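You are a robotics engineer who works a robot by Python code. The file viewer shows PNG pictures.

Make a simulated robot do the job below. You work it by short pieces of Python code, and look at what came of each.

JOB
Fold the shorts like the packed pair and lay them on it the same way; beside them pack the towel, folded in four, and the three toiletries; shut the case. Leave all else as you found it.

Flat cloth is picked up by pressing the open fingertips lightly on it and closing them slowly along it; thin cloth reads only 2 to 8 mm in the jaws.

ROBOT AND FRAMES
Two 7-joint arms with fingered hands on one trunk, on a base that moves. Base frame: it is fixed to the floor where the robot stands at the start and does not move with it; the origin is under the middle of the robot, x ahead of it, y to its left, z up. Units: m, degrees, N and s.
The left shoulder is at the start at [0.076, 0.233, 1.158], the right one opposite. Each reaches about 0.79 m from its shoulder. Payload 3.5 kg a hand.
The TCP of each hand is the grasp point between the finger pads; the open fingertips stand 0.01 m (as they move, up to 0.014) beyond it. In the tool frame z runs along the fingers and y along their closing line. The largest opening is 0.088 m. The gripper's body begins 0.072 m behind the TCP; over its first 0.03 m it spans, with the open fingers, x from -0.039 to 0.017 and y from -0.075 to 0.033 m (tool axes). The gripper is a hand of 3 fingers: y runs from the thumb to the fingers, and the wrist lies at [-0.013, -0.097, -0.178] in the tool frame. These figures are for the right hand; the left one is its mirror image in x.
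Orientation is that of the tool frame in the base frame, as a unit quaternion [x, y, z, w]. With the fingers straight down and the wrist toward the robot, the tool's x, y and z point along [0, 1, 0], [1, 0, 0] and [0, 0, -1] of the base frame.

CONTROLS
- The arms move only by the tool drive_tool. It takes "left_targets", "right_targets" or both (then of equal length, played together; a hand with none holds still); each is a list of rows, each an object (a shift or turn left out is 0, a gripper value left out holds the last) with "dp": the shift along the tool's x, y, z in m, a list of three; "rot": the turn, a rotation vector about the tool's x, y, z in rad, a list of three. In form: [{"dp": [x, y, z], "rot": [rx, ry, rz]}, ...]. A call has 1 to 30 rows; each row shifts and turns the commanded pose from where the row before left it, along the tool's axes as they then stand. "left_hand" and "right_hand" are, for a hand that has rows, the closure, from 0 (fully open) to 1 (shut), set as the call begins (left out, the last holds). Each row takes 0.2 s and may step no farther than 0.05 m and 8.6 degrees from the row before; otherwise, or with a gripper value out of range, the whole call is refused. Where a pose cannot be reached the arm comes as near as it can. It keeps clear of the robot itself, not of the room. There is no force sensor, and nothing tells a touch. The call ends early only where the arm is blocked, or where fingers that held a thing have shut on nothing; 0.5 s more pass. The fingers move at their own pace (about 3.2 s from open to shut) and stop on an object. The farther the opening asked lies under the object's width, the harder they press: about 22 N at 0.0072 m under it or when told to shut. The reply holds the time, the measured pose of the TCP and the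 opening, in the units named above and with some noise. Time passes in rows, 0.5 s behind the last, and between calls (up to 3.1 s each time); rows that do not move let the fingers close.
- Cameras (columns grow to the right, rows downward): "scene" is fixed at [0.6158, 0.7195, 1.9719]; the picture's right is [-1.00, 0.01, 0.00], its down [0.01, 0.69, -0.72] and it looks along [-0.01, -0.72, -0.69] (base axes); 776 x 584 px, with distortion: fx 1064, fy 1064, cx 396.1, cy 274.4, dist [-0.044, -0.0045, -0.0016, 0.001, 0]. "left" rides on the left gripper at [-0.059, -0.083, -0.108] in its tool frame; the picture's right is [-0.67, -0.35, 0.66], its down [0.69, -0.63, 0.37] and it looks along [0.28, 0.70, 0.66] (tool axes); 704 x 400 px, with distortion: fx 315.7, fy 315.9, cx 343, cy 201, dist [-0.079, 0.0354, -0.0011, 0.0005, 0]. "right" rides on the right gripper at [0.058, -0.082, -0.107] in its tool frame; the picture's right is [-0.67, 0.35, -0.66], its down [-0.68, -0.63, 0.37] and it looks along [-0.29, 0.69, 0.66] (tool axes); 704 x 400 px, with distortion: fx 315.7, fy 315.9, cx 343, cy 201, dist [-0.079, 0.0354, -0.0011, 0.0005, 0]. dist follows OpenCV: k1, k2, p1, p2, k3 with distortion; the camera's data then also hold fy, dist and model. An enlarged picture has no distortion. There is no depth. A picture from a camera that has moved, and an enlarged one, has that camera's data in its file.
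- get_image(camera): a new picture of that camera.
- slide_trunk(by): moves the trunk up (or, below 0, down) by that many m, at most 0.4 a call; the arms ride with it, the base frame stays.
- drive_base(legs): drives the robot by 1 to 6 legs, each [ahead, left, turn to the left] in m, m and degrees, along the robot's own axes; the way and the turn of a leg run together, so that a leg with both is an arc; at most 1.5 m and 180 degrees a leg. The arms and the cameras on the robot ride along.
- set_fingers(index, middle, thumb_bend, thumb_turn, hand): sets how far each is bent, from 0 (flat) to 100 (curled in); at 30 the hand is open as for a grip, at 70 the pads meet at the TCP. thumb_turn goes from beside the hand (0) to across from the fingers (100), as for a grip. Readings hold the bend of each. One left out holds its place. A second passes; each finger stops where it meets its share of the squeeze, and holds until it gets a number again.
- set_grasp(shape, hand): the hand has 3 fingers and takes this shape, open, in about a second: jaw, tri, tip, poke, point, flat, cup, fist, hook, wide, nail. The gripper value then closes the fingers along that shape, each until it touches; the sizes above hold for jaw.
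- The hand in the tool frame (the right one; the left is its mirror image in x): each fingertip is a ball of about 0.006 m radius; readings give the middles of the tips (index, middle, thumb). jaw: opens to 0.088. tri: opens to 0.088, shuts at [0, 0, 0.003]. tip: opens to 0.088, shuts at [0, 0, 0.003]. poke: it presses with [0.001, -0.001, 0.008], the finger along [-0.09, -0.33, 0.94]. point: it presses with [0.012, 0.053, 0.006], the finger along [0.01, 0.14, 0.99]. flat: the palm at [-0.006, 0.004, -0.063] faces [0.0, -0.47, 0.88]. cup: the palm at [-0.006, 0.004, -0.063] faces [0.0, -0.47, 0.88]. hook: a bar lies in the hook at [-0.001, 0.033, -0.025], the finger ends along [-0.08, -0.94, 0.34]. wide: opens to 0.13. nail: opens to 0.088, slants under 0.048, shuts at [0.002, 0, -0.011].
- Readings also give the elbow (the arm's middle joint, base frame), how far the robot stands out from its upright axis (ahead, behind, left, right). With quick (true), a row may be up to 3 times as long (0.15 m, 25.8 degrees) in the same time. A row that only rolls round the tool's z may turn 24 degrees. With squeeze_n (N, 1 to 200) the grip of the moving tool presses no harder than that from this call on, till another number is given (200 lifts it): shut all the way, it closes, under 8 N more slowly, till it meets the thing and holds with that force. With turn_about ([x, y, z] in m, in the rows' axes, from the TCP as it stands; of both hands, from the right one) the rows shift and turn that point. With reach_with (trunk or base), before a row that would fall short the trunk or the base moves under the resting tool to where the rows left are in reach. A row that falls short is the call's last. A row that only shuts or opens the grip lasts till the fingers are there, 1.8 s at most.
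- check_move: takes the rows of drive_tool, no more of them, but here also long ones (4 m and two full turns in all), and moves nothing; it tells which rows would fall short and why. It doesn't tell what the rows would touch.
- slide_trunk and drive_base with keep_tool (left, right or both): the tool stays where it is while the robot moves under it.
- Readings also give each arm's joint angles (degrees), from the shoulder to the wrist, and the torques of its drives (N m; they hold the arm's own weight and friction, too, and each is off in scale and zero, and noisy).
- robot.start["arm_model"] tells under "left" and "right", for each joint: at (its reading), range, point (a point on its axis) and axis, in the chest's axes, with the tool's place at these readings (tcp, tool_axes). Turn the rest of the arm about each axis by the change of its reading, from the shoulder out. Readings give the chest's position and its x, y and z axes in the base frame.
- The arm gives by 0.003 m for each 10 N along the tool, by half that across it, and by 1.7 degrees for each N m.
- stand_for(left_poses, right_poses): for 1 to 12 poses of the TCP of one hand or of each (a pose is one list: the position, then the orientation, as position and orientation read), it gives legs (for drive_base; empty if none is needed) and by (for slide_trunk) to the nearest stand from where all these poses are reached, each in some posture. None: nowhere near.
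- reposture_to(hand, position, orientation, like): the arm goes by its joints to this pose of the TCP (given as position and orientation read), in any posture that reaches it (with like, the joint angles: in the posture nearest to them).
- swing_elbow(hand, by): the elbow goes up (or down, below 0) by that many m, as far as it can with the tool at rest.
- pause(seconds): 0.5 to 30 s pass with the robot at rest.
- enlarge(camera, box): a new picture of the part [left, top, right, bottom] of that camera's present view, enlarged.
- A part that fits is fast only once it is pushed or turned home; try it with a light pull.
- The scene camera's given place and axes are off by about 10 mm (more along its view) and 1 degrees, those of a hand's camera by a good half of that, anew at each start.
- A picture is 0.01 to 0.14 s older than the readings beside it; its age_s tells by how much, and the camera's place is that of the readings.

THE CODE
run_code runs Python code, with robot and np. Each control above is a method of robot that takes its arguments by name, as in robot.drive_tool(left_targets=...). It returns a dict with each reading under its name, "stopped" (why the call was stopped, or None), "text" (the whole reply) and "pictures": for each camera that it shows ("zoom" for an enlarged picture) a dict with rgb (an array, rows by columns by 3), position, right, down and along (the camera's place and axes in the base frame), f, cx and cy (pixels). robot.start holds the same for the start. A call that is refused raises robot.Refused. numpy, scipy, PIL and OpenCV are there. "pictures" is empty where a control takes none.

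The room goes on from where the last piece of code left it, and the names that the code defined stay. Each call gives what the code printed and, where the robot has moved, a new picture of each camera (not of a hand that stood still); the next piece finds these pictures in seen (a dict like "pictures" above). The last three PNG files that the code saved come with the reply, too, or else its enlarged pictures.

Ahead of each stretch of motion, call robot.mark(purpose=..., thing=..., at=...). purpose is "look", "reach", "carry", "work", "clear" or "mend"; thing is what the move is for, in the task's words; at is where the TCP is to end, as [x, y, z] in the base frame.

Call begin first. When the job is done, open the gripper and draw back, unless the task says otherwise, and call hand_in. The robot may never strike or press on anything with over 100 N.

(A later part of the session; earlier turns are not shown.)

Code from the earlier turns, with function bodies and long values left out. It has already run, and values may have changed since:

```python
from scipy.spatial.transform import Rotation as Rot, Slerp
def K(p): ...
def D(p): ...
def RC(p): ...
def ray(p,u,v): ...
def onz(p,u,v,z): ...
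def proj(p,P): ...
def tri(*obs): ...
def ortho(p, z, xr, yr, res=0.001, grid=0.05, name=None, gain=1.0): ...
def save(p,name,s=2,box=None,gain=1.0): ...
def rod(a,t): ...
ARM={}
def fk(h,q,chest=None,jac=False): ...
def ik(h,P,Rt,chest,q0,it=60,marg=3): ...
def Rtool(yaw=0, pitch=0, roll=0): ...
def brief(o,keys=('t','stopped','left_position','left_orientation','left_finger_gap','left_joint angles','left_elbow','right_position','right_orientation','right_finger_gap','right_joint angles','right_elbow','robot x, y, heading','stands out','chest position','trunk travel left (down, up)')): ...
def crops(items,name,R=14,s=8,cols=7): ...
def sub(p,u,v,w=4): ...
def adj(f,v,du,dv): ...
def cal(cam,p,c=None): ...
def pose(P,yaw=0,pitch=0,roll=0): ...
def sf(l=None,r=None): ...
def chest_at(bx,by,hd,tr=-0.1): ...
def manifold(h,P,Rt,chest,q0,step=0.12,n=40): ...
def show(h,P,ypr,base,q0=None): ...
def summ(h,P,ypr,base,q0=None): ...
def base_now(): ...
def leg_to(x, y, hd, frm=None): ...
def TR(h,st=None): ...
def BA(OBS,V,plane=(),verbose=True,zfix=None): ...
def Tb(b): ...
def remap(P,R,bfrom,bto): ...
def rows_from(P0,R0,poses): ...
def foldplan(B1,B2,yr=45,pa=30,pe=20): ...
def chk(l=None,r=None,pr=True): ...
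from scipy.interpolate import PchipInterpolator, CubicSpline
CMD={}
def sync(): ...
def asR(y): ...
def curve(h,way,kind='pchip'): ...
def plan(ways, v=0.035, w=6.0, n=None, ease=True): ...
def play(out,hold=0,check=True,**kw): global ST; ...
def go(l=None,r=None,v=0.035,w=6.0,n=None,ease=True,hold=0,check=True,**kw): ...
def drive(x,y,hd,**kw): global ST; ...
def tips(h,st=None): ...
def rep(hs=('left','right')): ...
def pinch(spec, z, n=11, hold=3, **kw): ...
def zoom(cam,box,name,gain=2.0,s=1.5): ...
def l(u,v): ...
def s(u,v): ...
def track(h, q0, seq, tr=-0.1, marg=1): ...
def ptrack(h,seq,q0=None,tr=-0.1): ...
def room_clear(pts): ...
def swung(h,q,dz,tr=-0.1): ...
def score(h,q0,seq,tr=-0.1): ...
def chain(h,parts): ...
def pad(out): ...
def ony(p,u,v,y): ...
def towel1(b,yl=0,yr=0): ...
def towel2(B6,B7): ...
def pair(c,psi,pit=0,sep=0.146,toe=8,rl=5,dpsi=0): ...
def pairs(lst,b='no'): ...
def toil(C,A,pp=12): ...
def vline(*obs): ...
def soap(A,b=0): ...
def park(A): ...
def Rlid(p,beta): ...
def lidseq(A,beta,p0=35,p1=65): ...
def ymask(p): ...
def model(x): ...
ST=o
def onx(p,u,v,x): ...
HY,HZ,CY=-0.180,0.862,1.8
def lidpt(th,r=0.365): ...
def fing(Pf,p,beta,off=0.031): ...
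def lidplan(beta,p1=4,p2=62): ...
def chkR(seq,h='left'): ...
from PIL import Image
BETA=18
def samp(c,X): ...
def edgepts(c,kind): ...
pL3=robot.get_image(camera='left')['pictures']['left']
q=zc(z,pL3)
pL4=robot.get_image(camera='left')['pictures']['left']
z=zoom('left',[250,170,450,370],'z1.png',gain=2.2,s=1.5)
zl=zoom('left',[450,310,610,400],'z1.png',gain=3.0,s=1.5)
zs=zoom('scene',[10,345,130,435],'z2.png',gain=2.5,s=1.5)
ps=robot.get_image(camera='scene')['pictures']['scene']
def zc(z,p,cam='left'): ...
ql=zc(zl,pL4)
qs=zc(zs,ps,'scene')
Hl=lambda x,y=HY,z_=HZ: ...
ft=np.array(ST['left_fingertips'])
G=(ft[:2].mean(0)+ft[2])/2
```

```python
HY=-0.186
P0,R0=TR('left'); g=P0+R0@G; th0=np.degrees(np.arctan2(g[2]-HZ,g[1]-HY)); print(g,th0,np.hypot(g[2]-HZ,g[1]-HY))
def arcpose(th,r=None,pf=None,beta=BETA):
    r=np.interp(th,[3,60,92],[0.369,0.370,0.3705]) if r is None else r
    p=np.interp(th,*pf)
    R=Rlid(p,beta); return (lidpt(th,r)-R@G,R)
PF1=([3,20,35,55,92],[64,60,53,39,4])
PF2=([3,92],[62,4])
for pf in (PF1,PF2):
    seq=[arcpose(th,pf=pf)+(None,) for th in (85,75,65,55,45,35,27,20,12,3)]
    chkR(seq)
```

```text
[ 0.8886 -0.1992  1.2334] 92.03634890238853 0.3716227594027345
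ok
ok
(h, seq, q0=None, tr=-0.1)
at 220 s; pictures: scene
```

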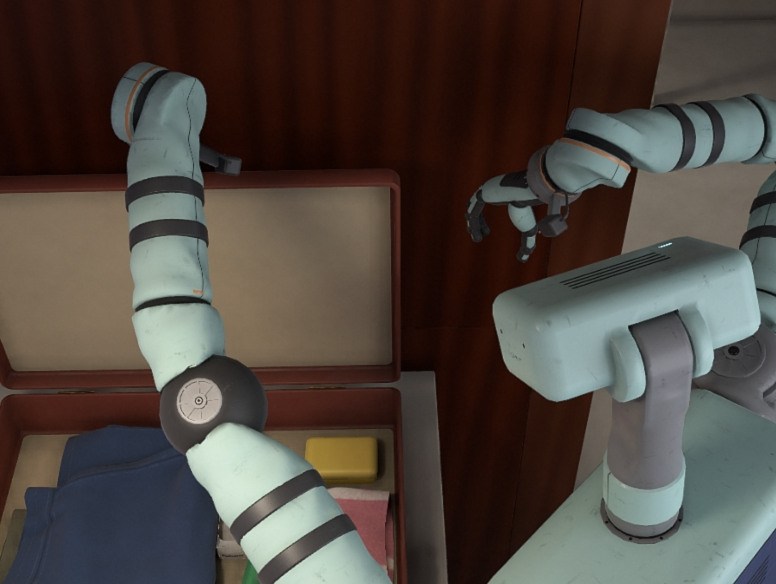

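```python
for pf in (PF1,PF2):
    seq=[arcpose(th,pf=pf)+(None,) for th in (85,75,65,55,45,35,27,20,16,12,8,3)]
    ptrack('left',seq,tr=0.0); print()
print(np.degrees(ARM['left']['rng']))
```

```text
l [ 0.885 -0.141  1.23 ]  [106  37 -48  66  95 -88  27]  elbow [0.84 0.23 1.24] wrist [ 0.84 -0.02  1.38]
    l [ 0.883 -0.078  1.217]  [ 94  53 -44  93  90 -81  37]  elbow [0.88 0.32 1.2 ] wrist [0.83 0.07 1.35]
    l [ 0.881 -0.018  1.193]  [ 79  66 -36 113  80 -70  42]  elbow [0.9  0.4  1.17] wrist [0.83 0.15 1.3 ]
    l [0.879 0.037 1.158]  [ 57  76 -25 128  65 -53  46]  elbow [0.88 0.48 1.13] wrist [0.83 0.22 1.23]
    l [0.877 0.085 1.115]  [ 29  79  -8 136  47 -38  49]  elbow [0.85 0.55 1.09] wrist [0.83 0.28 1.17]
    l [0.876 0.125 1.065]  [  4  69   3 138  31 -23  42]  elbow [0.79 0.6  1.03] wrist [0.83 0.32 1.09]
    l [0.875 0.151 1.02 ]  [ -7  62   4 135  22  -9  34]  elbow [0.75 0.62 1.  ] wrist [0.83 0.35 1.03]
    l [0.875 0.169 0.978]  [-13  56   1 131  14   5  27]  elbow [0.71 0.63 0.97] wrist [0.83 0.37 0.98]
    l [0.875 0.176 0.954]  [-14  53  -1 127  11  11  24]  elbow [0.7  0.63 0.97] wrist [0.83 0.37 0.95]
    l [0.874 0.182 0.928]  [-15  51  -3 123   8  17  21]  elbow [0.69 0.63 0.96] wrist [0.83 0.38 0.92]
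    l [0.874 0.187 0.903]  [-15  49  -5 119   5  23  18]  elbow [0.68 0.63 0.95] wrist [0.83 0.38 0.9 ]
    l [0.874 0.189 0.871]  [-14  46  -8 112   2  31  14]  elbow [0.67 0.62 0.94] wrist [0.83 0.39 0.86]

    l [ 0.885 -0.141  1.231]  [107  36 -49  63  97 -91  26]  elbow [0.83 0.23 1.24] wrist [ 0.84 -0.02  1.39]
    l [ 0.883 -0.078  1.218]  [ 97  51 -45  89  95 -87  36]  elbow [0.88 0.3  1.21] wrist [0.84 0.06 1.36]
    l [ 0.881 -0.017  1.194]  [ 85  64 -39 109  90 -79  40]  elbow [0.89 0.38 1.18] wrist [0.83 0.13 1.32]
    l [0.879 0.038 1.16 ]  [ 68  76 -30 124  82 -66  42]  elbow [0.89 0.46 1.16] wrist [0.83 0.2  1.27]
    l [0.877 0.087 1.118]  [ 42  86 -17 134  66 -46  44]  elbow [0.86 0.54 1.15] wrist [0.83 0.26 1.2 ]
    l [0.876 0.127 1.067]  [  9  83   2 138  45 -30  45]  elbow [0.82 0.6  1.1 ] wrist [0.83 0.31 1.13]
    l [0.875 0.153 1.022]  [ -6  72   6 138  33 -19  36]  elbow [0.77 0.63 1.05] wrist [0.83 0.34 1.07]
    l [0.875 0.17  0.98 ]  [-12  64   3 134  25  -6  27]  elbow [0.74 0.64 1.01] wrist [0.83 0.36 1.01]
    l [0.874 0.178 0.955]  [-14  60   0 131  20   2  23]  elbow [0.72 0.64 0.99] wrist [0.83 0.37 0.98]
    l [0.874 0.183 0.929]  [-15  57  -3 126  16  10  19]  elbow [0.7  0.64 0.98] wrist [0.83 0.38 0.95]
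    l [0.874 0.187 0.903]  [-15  53  -6 121  12  18  15]  elbow [0.69 0.63 0.96] wrist [0.83 0.38 0.91]
    l [0.874 0.19  0.871]  [-14  49  -9 114   7  28  11]  elbow [0.68 0.62 0.95] wrist [0.83 0.39 0.87]

[[ -66.  170.]
 [ -23.  147.]
 [-147.  147.]
 [   2.  144.]
 [-164.  164.]
 [-164.  164.]
 [-172.  172.]]
at 220 s; pictures: none, as the robot has not moved
```

```python
w=[arcpose(th,pf=PF1) for th in (87,80,72,64,55,48,41,35)]
robot.mark(purpose='work',thing='lid of the case',at=[float(x) for x in arcpose(3,pf=PF1)[0]])
o=go(w,None,v=0.024,w=5)
print(tips('left')); rep(['left'])
pL5=robot.get_image(camera='left')['pictures']['left']
z=zoom('left',[250,170,450,370],'z1.png',gain=2.2,s=1.5)
```

```text
left at [0.8752 0.1285 1.0659] err mm [-0.9  3.   1.1] deg 0.1 gap 0.011 q [2.2, 71.7, 4.0, 139.3, 24.9, -21.9, 49.3] elbow [0.794, 0.605, 1.042]
["left joints allow a turn about the tool's z of: [230.0, -20.0]"]
[[0.8727 0.1128 1.0793]
 [0.8857 0.1158 1.0835]
 [0.8761 0.1252 1.0693]]
   left dz mm 1.1 tips z [1.0793 1.0835 1.0693] tq [4.64, 7.6, 3.6, 3.78, 0.17, 1.13, 0.04] [57.0, 57.0, 70.0, 100.0]
at 224 s; pictures: scene, left, z1.png
```

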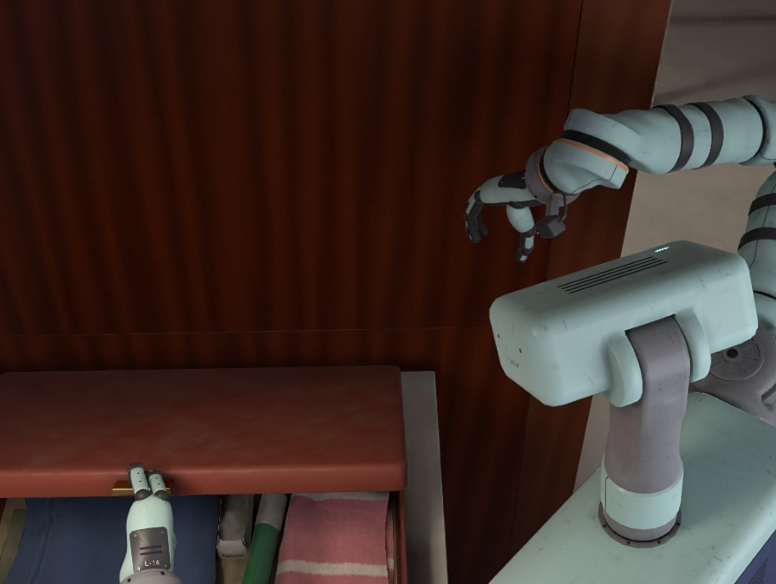

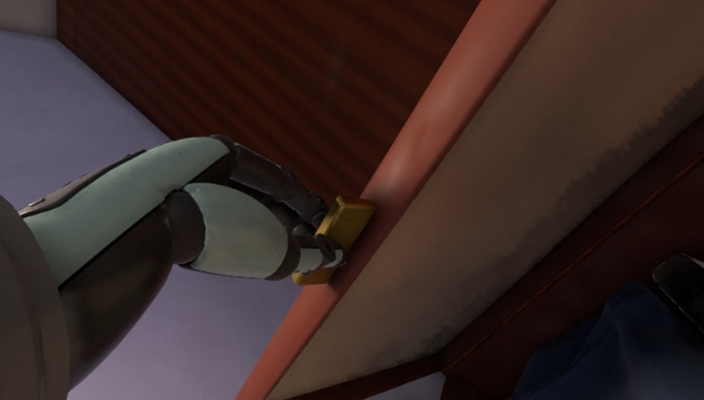

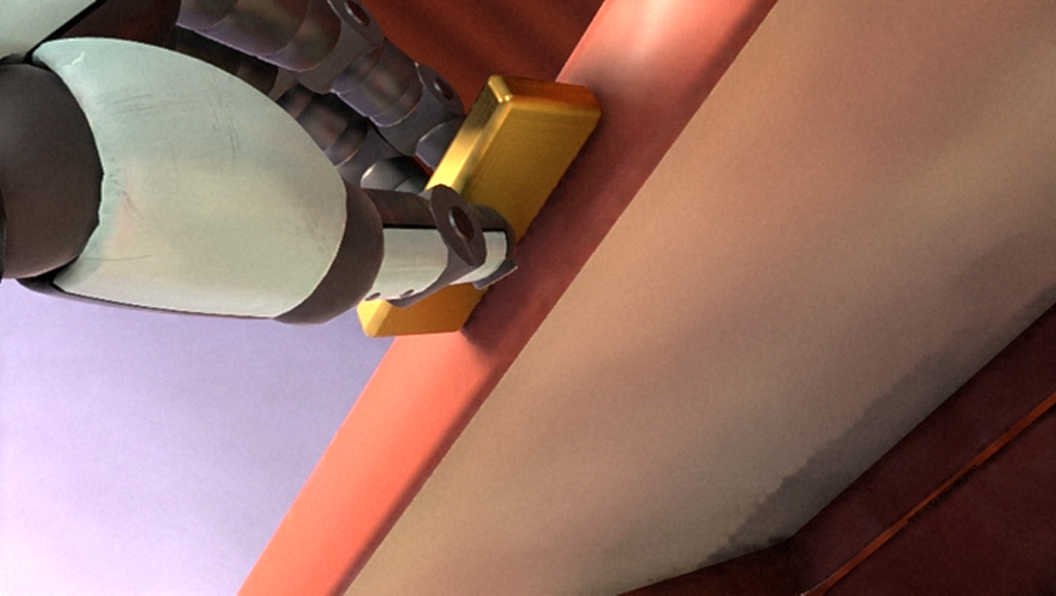

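```python
q=zc(z,pL5)
def tabfit(q,A,B,s=1.5,L=0.0575):
    a=ray(q,A[0]/s,A[1]/s); b=ray(q,B[0]/s,B[1]/s); d=np.array([np.cos(np.radians(CY)),np.sin(np.radians(CY)),0])*L
    t=np.linalg.lstsq(np.c_[-a,b],d,rcond=None)[0]; o_=np.array(q['position']); return o_+a*t[0],o_+b*t[1]
a,b=tabfit(q,(504,98),(368,337)); m=(a+b)/2; print('tip edge',a,b,np.hypot(m[1]-HY,m[2]-HZ),np.degrees(np.arctan2(m[2]-HZ,m[1]-HY)))
a,b=tabfit(q,(601,115),(460,331)); m=(a+b)/2; print('root edge',a,b,np.hypot(m[1]-HY,m[2]-HZ),np.degrees(np.arctan2(m[2]-HZ,m[1]-HY)))
for t in tips('left'): print(np.hypot(t[1]-HY,t[2]-HZ),np.degrees(np.arctan2(t[2]-HZ,t[1]-HY)))
print(proj(q,tips('left'))*1.5)
zs=zoom('scene',[0,350,450,584],'z2.png',gain=1.8,s=1.8)
```

```text
tip edge [0.8487 0.1257 1.0787] [0.9061 0.1272 1.0776] 0.37991605075080226 34.675470426741626
root edge [0.8512 0.1061 1.0676] [0.9087 0.1079 1.0669] 0.35773783816617605 35.01142861371229
0.36940527901083675 36.02499134947512
0.37437678201826746 36.27882999280493
0.37395375646497875 33.6664057945514
[[476.7911 175.0587]
 [421.3298 216.2803]
 [476.6381 253.2076]]
at 224 s; pictures: z2.png
```

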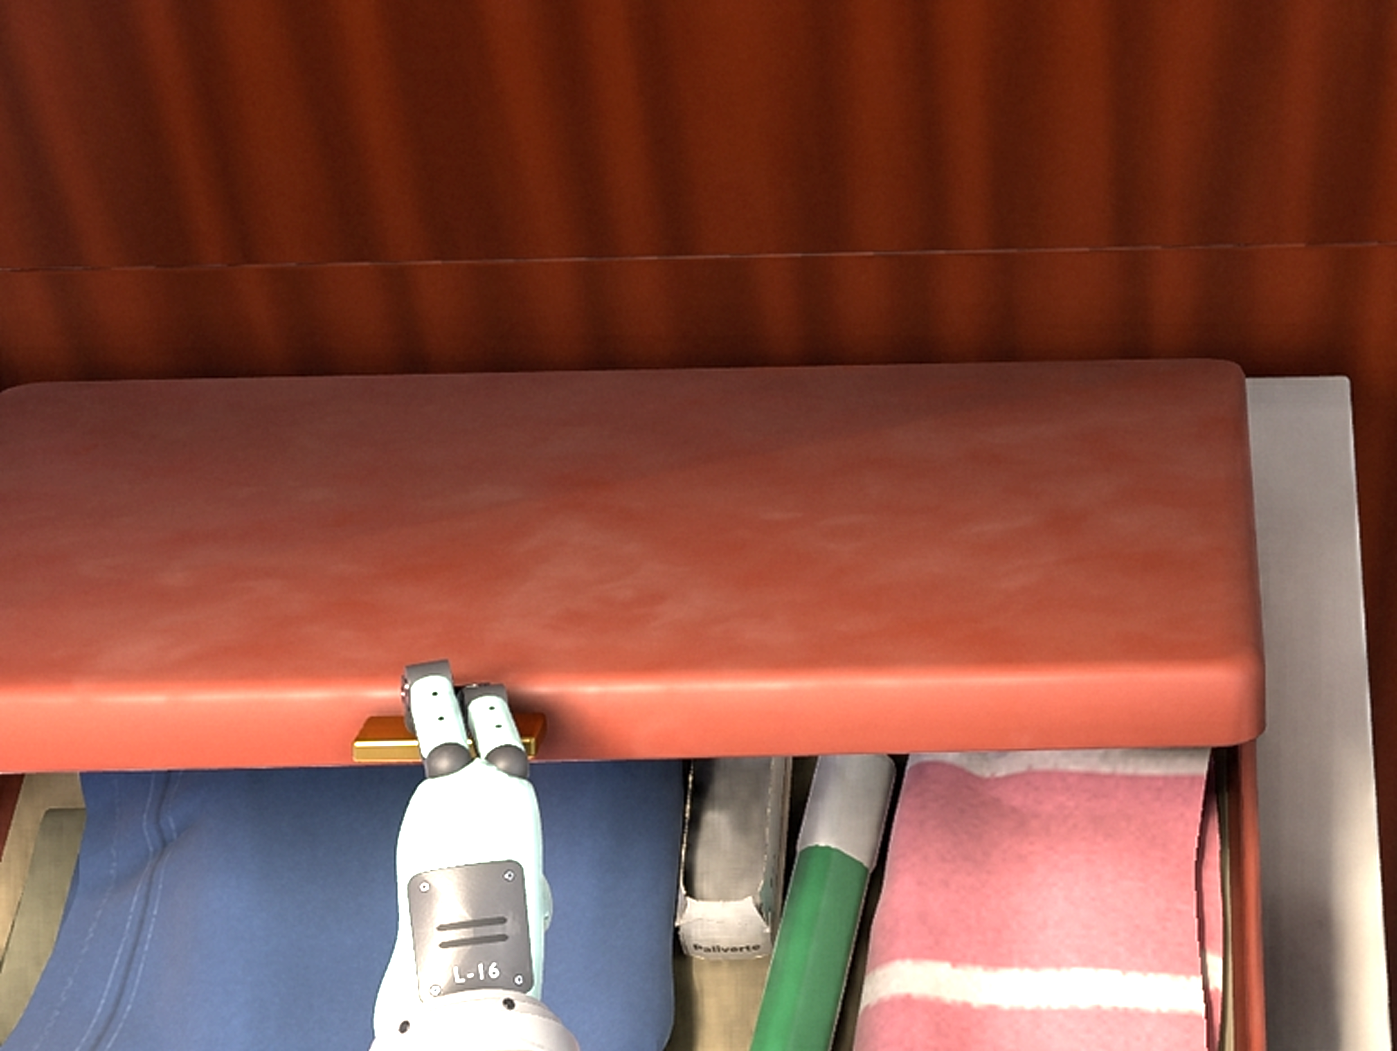

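```python
from scipy.optimize import brentq
def onr(q,u,v,r,s=1.5):
    d=ray(q,u/s,v/s); o_=np.array(q['position'])
    f=lambda t:(lambda X:np.hypot(X[1]-HY-(X[0]-0.888)*np.tan(np.radians(CY)),X[2]-HZ)-r)(o_+d*t)
    t=brentq(f,0.05,0.3); X=o_+d*t; return X,np.degrees(np.arctan2(X[2]-HZ,X[1]-HY-(X[0]-0.888)*np.tan(np.radians(CY))))
for uv in ((650,182),(560,305)): print(onr(q,*uv,0.355),onr(q,*uv,0.358))
P0,R0=TR('left'); g=P0+R0@G; thg=np.degrees(np.arctan2(g[2]-HZ,g[1]-HY)); print(thg)
rim=np.mean([onr(q,*uv,0.356)[1] for uv in ((650,182),(560,305))]); thc=thg-rim; print('closed at',thc)
```

```text
(array([0.8527, 0.1115, 1.054 ]), np.float64(32.7397040926387)) (array([0.8506, 0.1151, 1.0538]), np.float64(32.395936602919896))
(array([0.8835, 0.1126, 1.0539]), np.float64(32.712412147174526)) (array([0.8806, 0.1161, 1.0537]), np.float64(32.36972599004943))
34.86673719949772
closed at 2.2558940410208095
at 224 s; pictures: none, as the robot has not moved
```

```python
w=[arcpose(th,r=r_,pf=PF1) for th,r_ in ((28,0.371),(20,0.371),(13,0.3705),(8,0.370),(2.7,0.370))]
seq=plan({'left':w},v=0.018,w=4,ease=False)['left']
# resample with a soft landing
Ps=np.array([CMD['left'][0]]+[p for p,_ in seq]); Rs=Rot.from_matrix([CMD['left'][1]]+[r for _,r in seq]); t=np.linspace(0,1,len(Ps))
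vel=np.array([0.4,0.8,1,1,1,1,1,1,0.9,0.8,0.65,0.5,0.4,0.3,0.2,0.15,0.1]); u=np.cumsum(vel)/vel.sum()
seq=list(zip(PchipInterpolator(t,Ps)(u),Slerp(t,Rs)(np.clip(u,0,1)).as_matrix()))
o=play({'left':seq})
print(tips('left')); rep(['left'])
pL6=robot.get_image(camera='left')['pictures']['left']
z=zoom('left',[220,150,480,390],'z1.png',gain=2.2,s=1.5)
```

```text
left at [0.8735 0.1927 0.8717] err mm [-0.6  2.3  2.9] deg 0.3 gap 0.0068 q [-15.7, 44.2, -5.9, 113.3, -4.2, 31.0, 19.1] elbow [0.664, 0.618, 0.933]
["left joints allow a turn about the tool's z of: [180.0, -70.0]"]
[[0.8697 0.1801 0.8887]
 [0.8846 0.1849 0.8895]
 [0.8734 0.1896 0.8719]]
   left dz mm 2.9 tips z [0.8887 0.8895 0.8719] tq [0.92, 5.65, 1.65, 4.31, -0.3, 0.45, -0.02] [56.0, 57.0, 70.0, 100.0]
at 228 s; pictures: scene, left, z1.png
```

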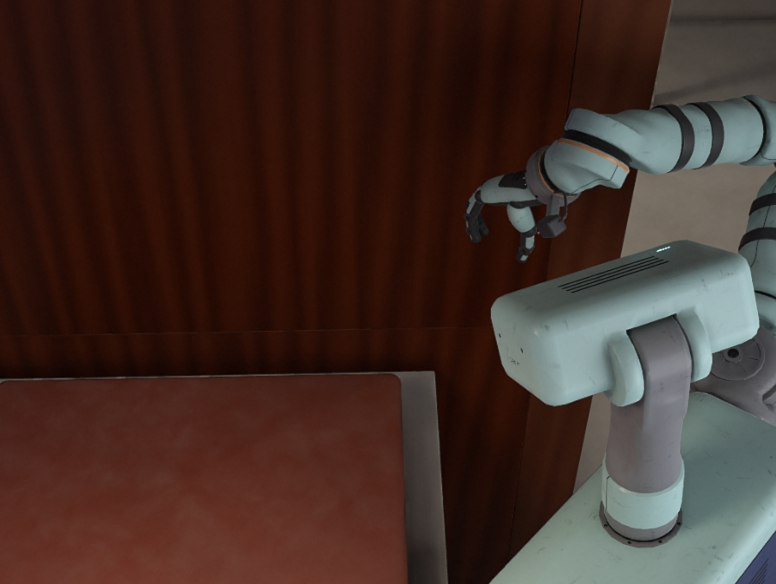

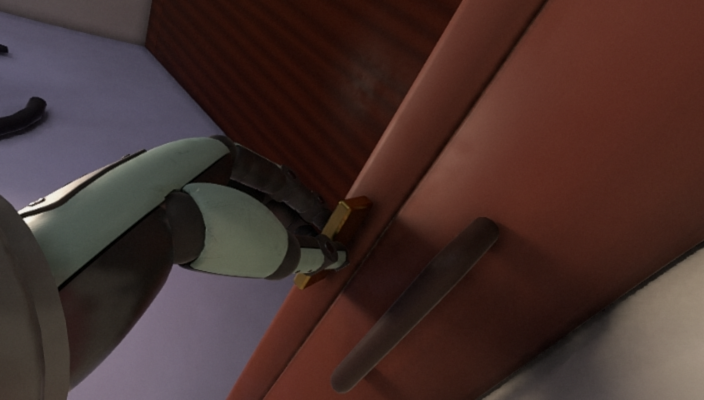

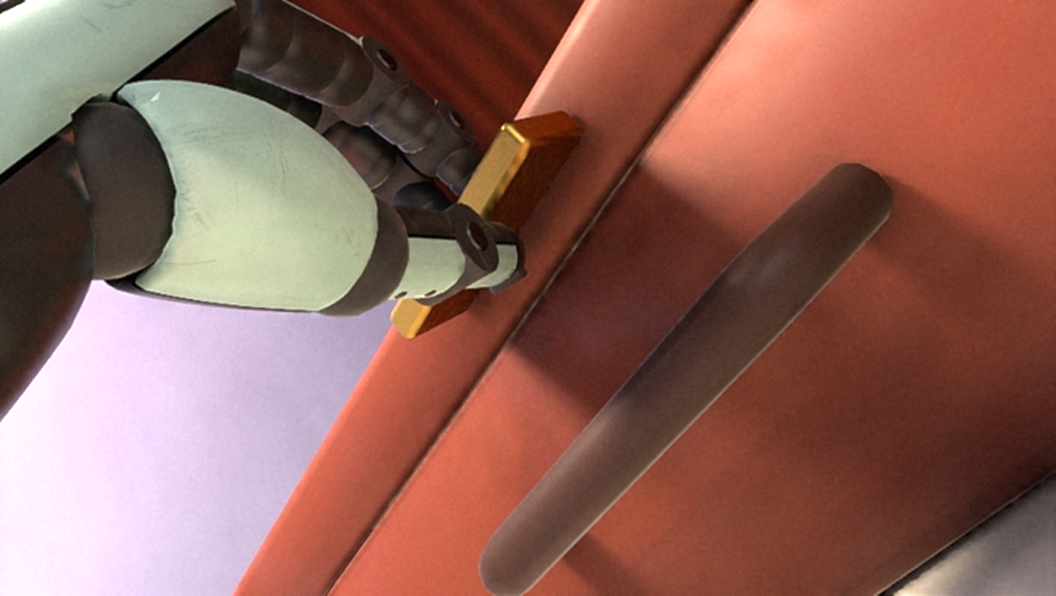

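```python
z=zoom('left',[340,130,460,260],'z1.png',gain=2.2,s=1.3)
z=zoom('left',[440,0,580,130],'z2.png',gain=2.2,s=1.3)
z=zoom('left',[220,290,360,400],'z3.png',gain=2.2,s=1.3)
Pc,Rc=CMD['left']
out=[(Pc+[0,0.012,0.008],Rc),(Pc+[0,0.05,0.025],Rc),(Pc+[0,0.085,0.09],Rlid(58,BETA)),(Pc+[0,0.10,0.18],Rlid(52,BETA))]
chkR([(p,r,None) for p,r in out]); ptrack('left',[(p,r,None) for p,r in out],tr=0.0)
```

```text
ok
    l [0.874 0.202 0.877]  [-17  45  -5 114  -4  31  20]  elbow [0.66 0.62 0.94] wrist [0.83 0.4  0.87]
    l [0.874 0.24  0.894]  [-24  49   1 116  -3  35  21]  elbow [0.65 0.65 0.96] wrist [0.83 0.44 0.88]
    l [0.874 0.275 0.959]  [-37  59  16 127   4  28  29]  elbow [0.65 0.69 1.04] wrist [0.83 0.47 0.97]
    l [0.874 0.29  1.049]  [-55  68  44 136  12  21  43]  elbow [0.65 0.71 1.13] wrist [0.83 0.48 1.08]
at 228 s; pictures: scene, z1.png, z2.png, z3.png
```

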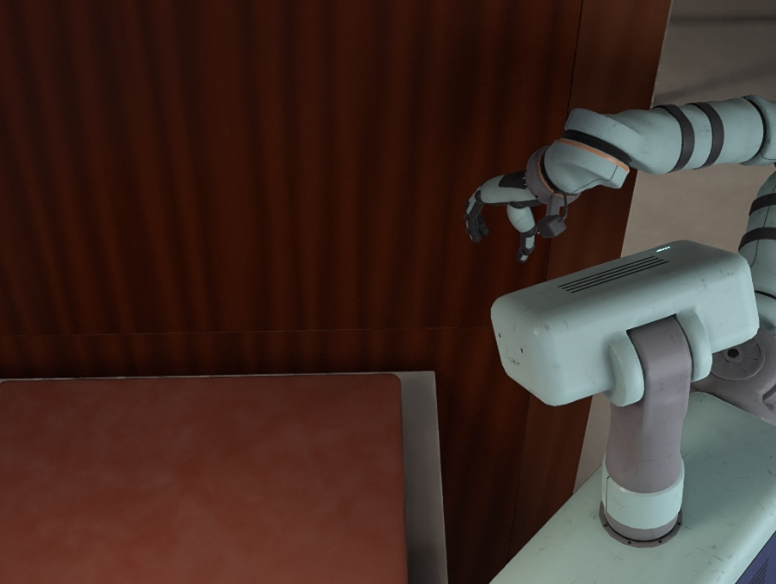

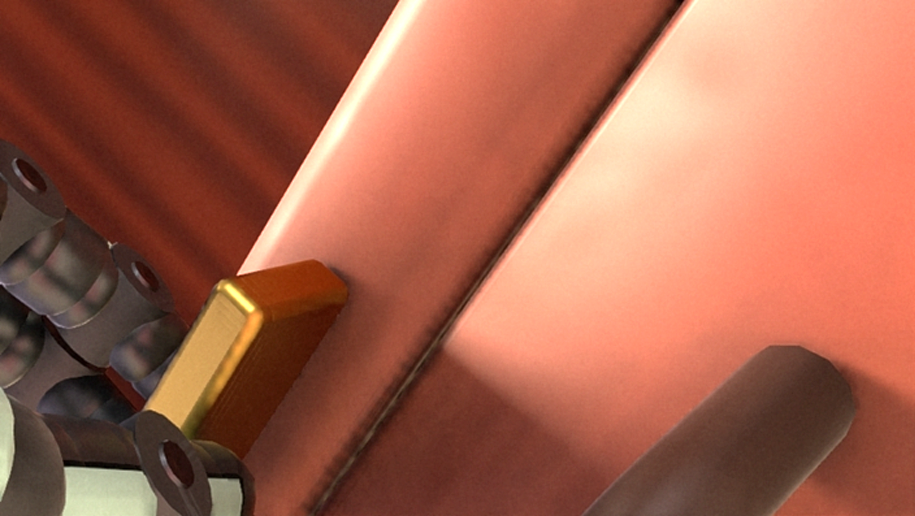

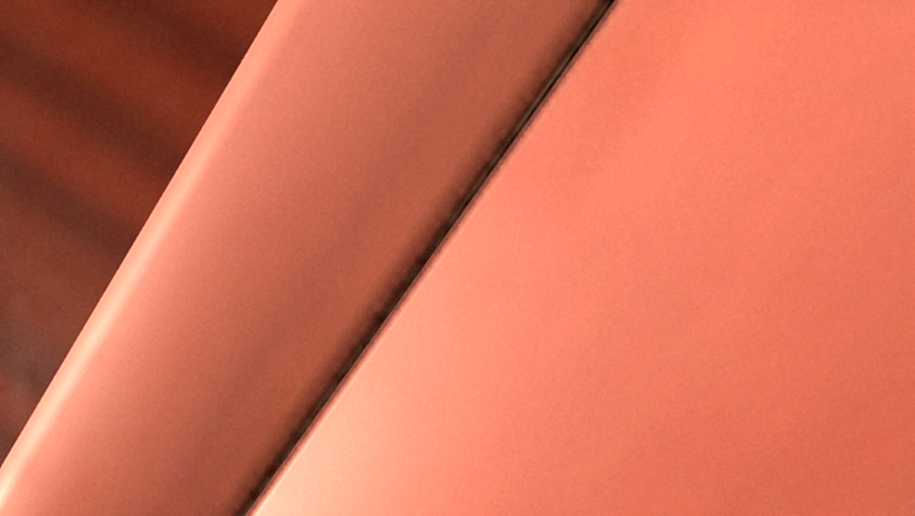

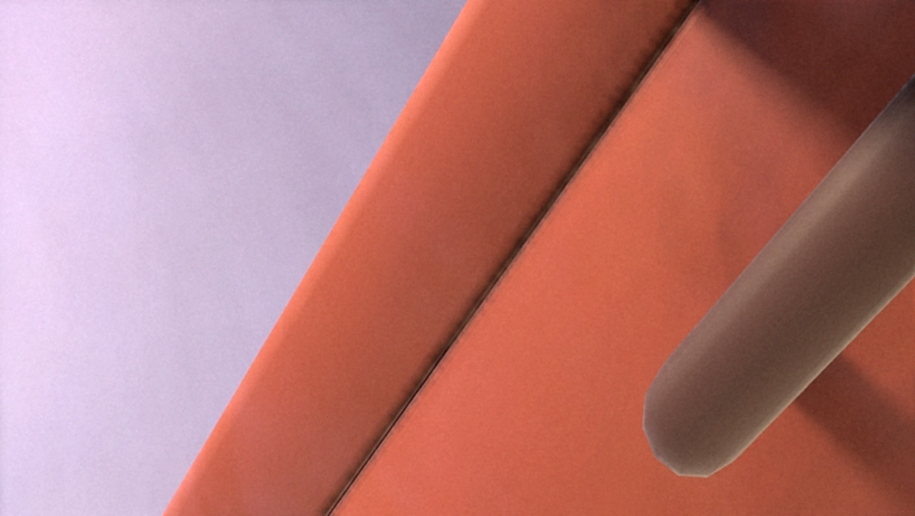

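```python
robot.mark(purpose='clear',thing='lid of the case',at=[float(x) for x in out[-1][0]])
s1=[(Pc,Rc),(Pc+[0,0.003,0.004],Rc),(Pc+[0,0.012,0.008],Rc),(Pc+[0,0.028,0.014],Rc),(Pc+[0,0.05,0.025],Rc)]
o=play({'left':s1},left_hand=0.58)
if o and not o['stopped']:
    o=go([(Pc+[0,0.085,0.085],Rlid(58,BETA)),(Pc+[0,0.10,0.16],Rlid(50,BETA))],None,v=0.022,w=4,left_hand=0.0,squeeze_n=200)
rep()
```

```text
left at [0.8734 0.2415 0.8941] err mm [-0.7  1.1  0.3] deg 0.3 gap 0.0394 q [-24.8, 48.9, 1.4, 117.0, -2.6, 35.5, 20.4] elbow [0.65, 0.653, 0.968]
["left joints allow a turn about the tool's z of: [180.0, -80.0]"]
left at [0.8729 0.2909 1.0293] err mm [-1.2  0.5  0.5] deg 0.0 gap 0.0823 q [-55.5, 68.1, 41.5, 136.1, 11.1, 20.6, 40.8] elbow [0.653, 0.709, 1.129]
["left joints allow a turn about the tool's z of: [180.0, -20.0]"]
   left dz mm 0.5 tips z [1.0627 1.0669 0.9908] tq [-2.01, 4.18, 5.09, 1.69, 0.18, 0.33, -0.08] [31.0, 30.0, 34.0, 97.0]
   right dz mm 0.7 tips z [1.1364 1.1356 1.1371] tq [7.11, 2.52, 4.32, -2.82, -0.19, -0.17, -0.03] [49.0, 49.0, 49.0, 100.0]
at 233 s; pictures: scene, left
```

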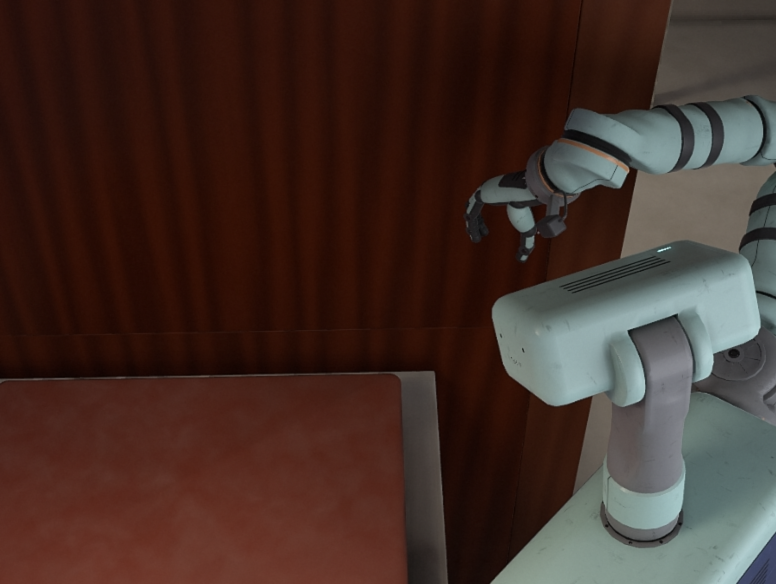

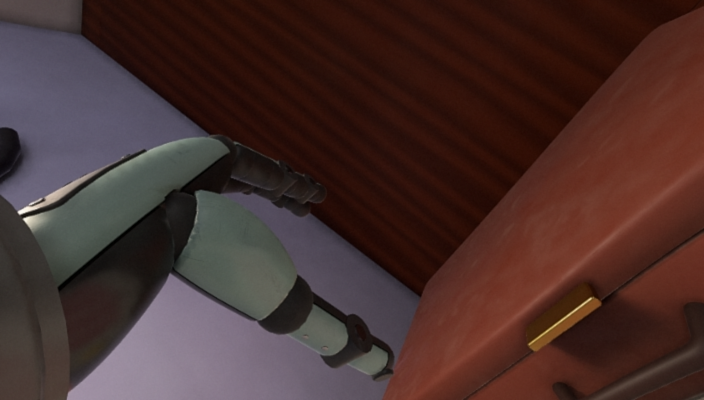

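```python
r=robot.get_image(camera='right')['pictures']['right']
Image.fromarray(np.clip(r['rgb'].astype(float)*1.8,0,255).astype(np.uint8)).resize((1408,800)).save('r.png')
z=zoom('left',[450,220,704,400],'z1.png',gain=2.2,s=1.5)
s0=robot.start['pictures']['scene']['rgb']; s1_=robot.get_image(camera='scene')['pictures']['scene']['rgb']
Image.fromarray(np.clip(np.hstack([s0[330:584,0:480],s1_[330:584,0:480]]).astype(float)*1.6,0,255).astype(np.uint8)).resize((1920,508)).save('cmp.png')
```

```text
at 233 s; pictures: r.png, z1.png, cmp.png
```

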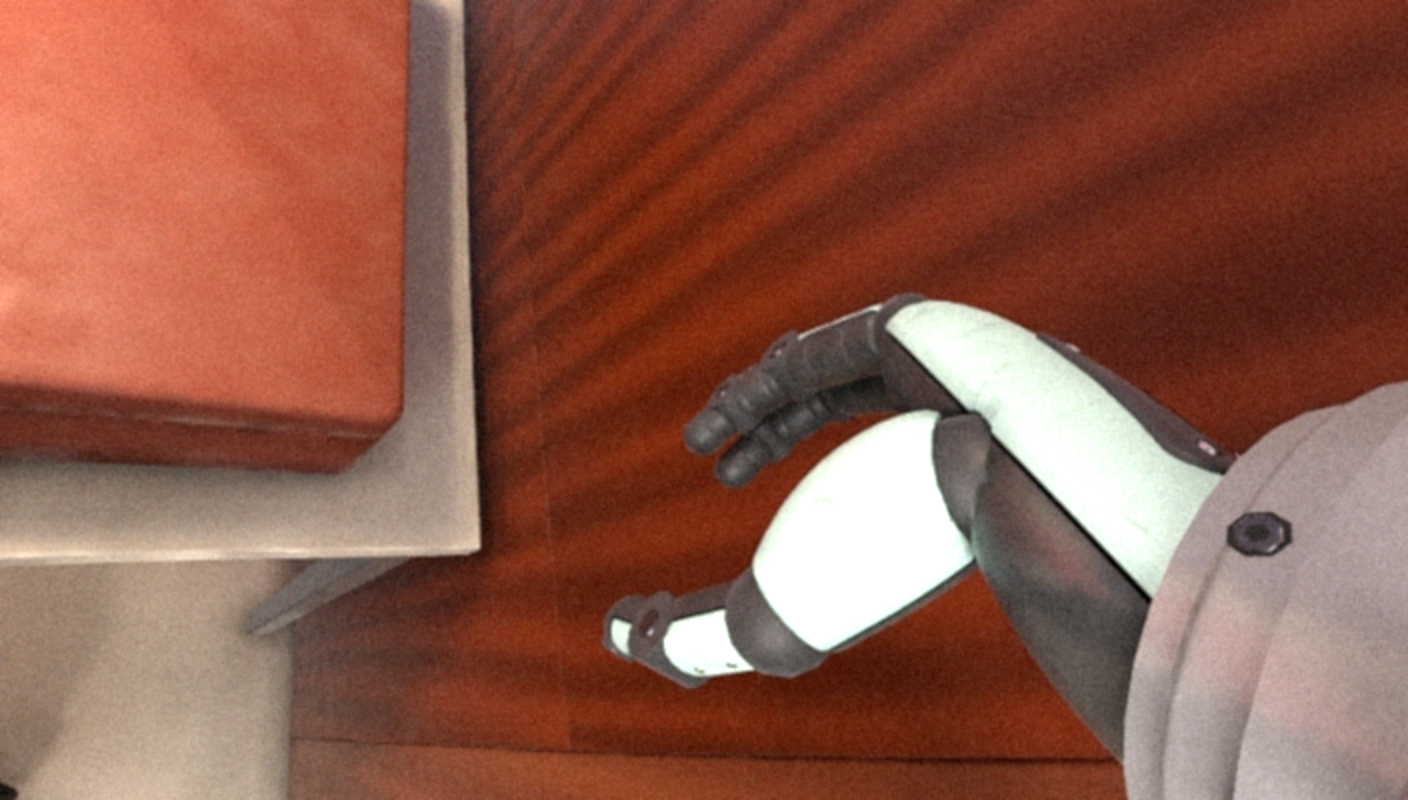

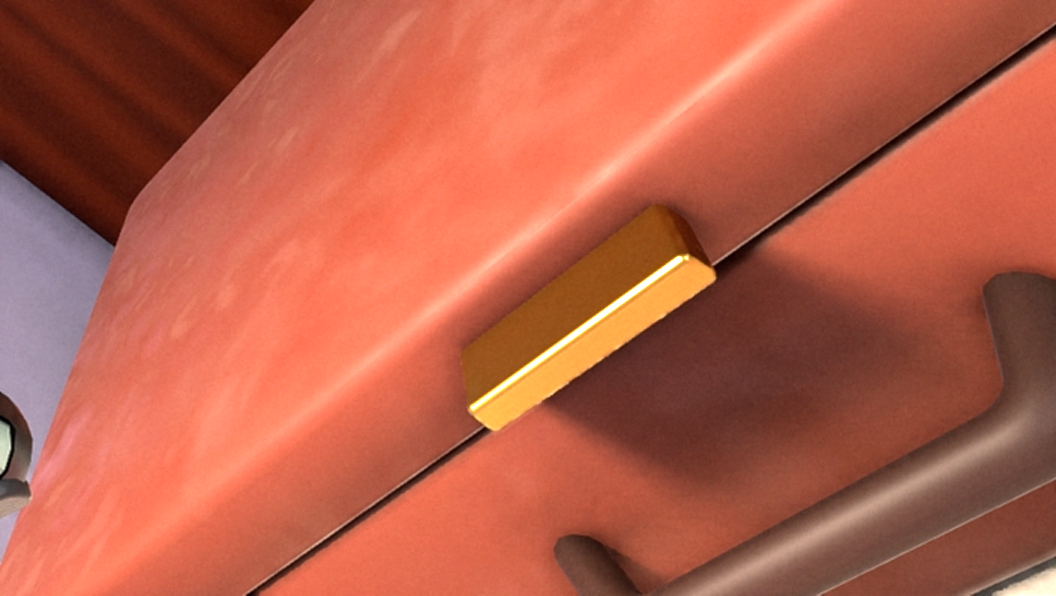

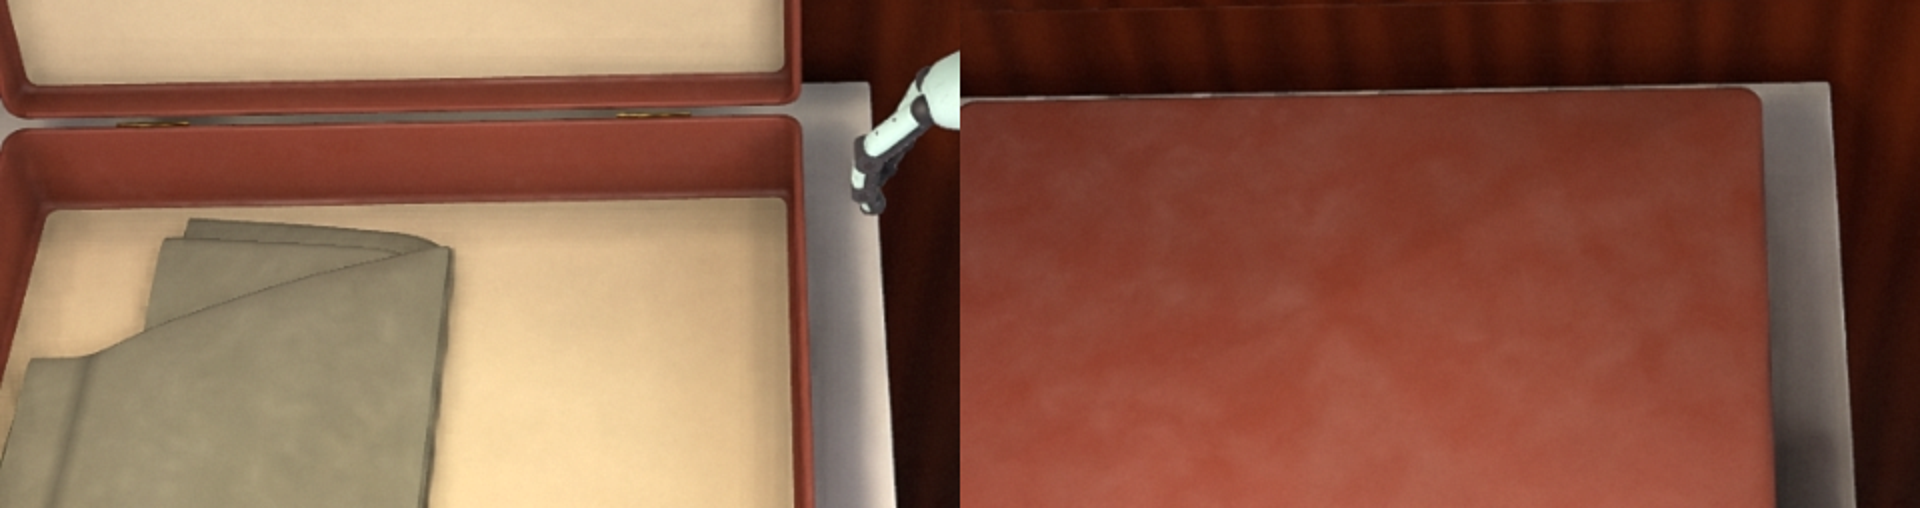

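Request:
hand_in()

```text
Handed in.
```

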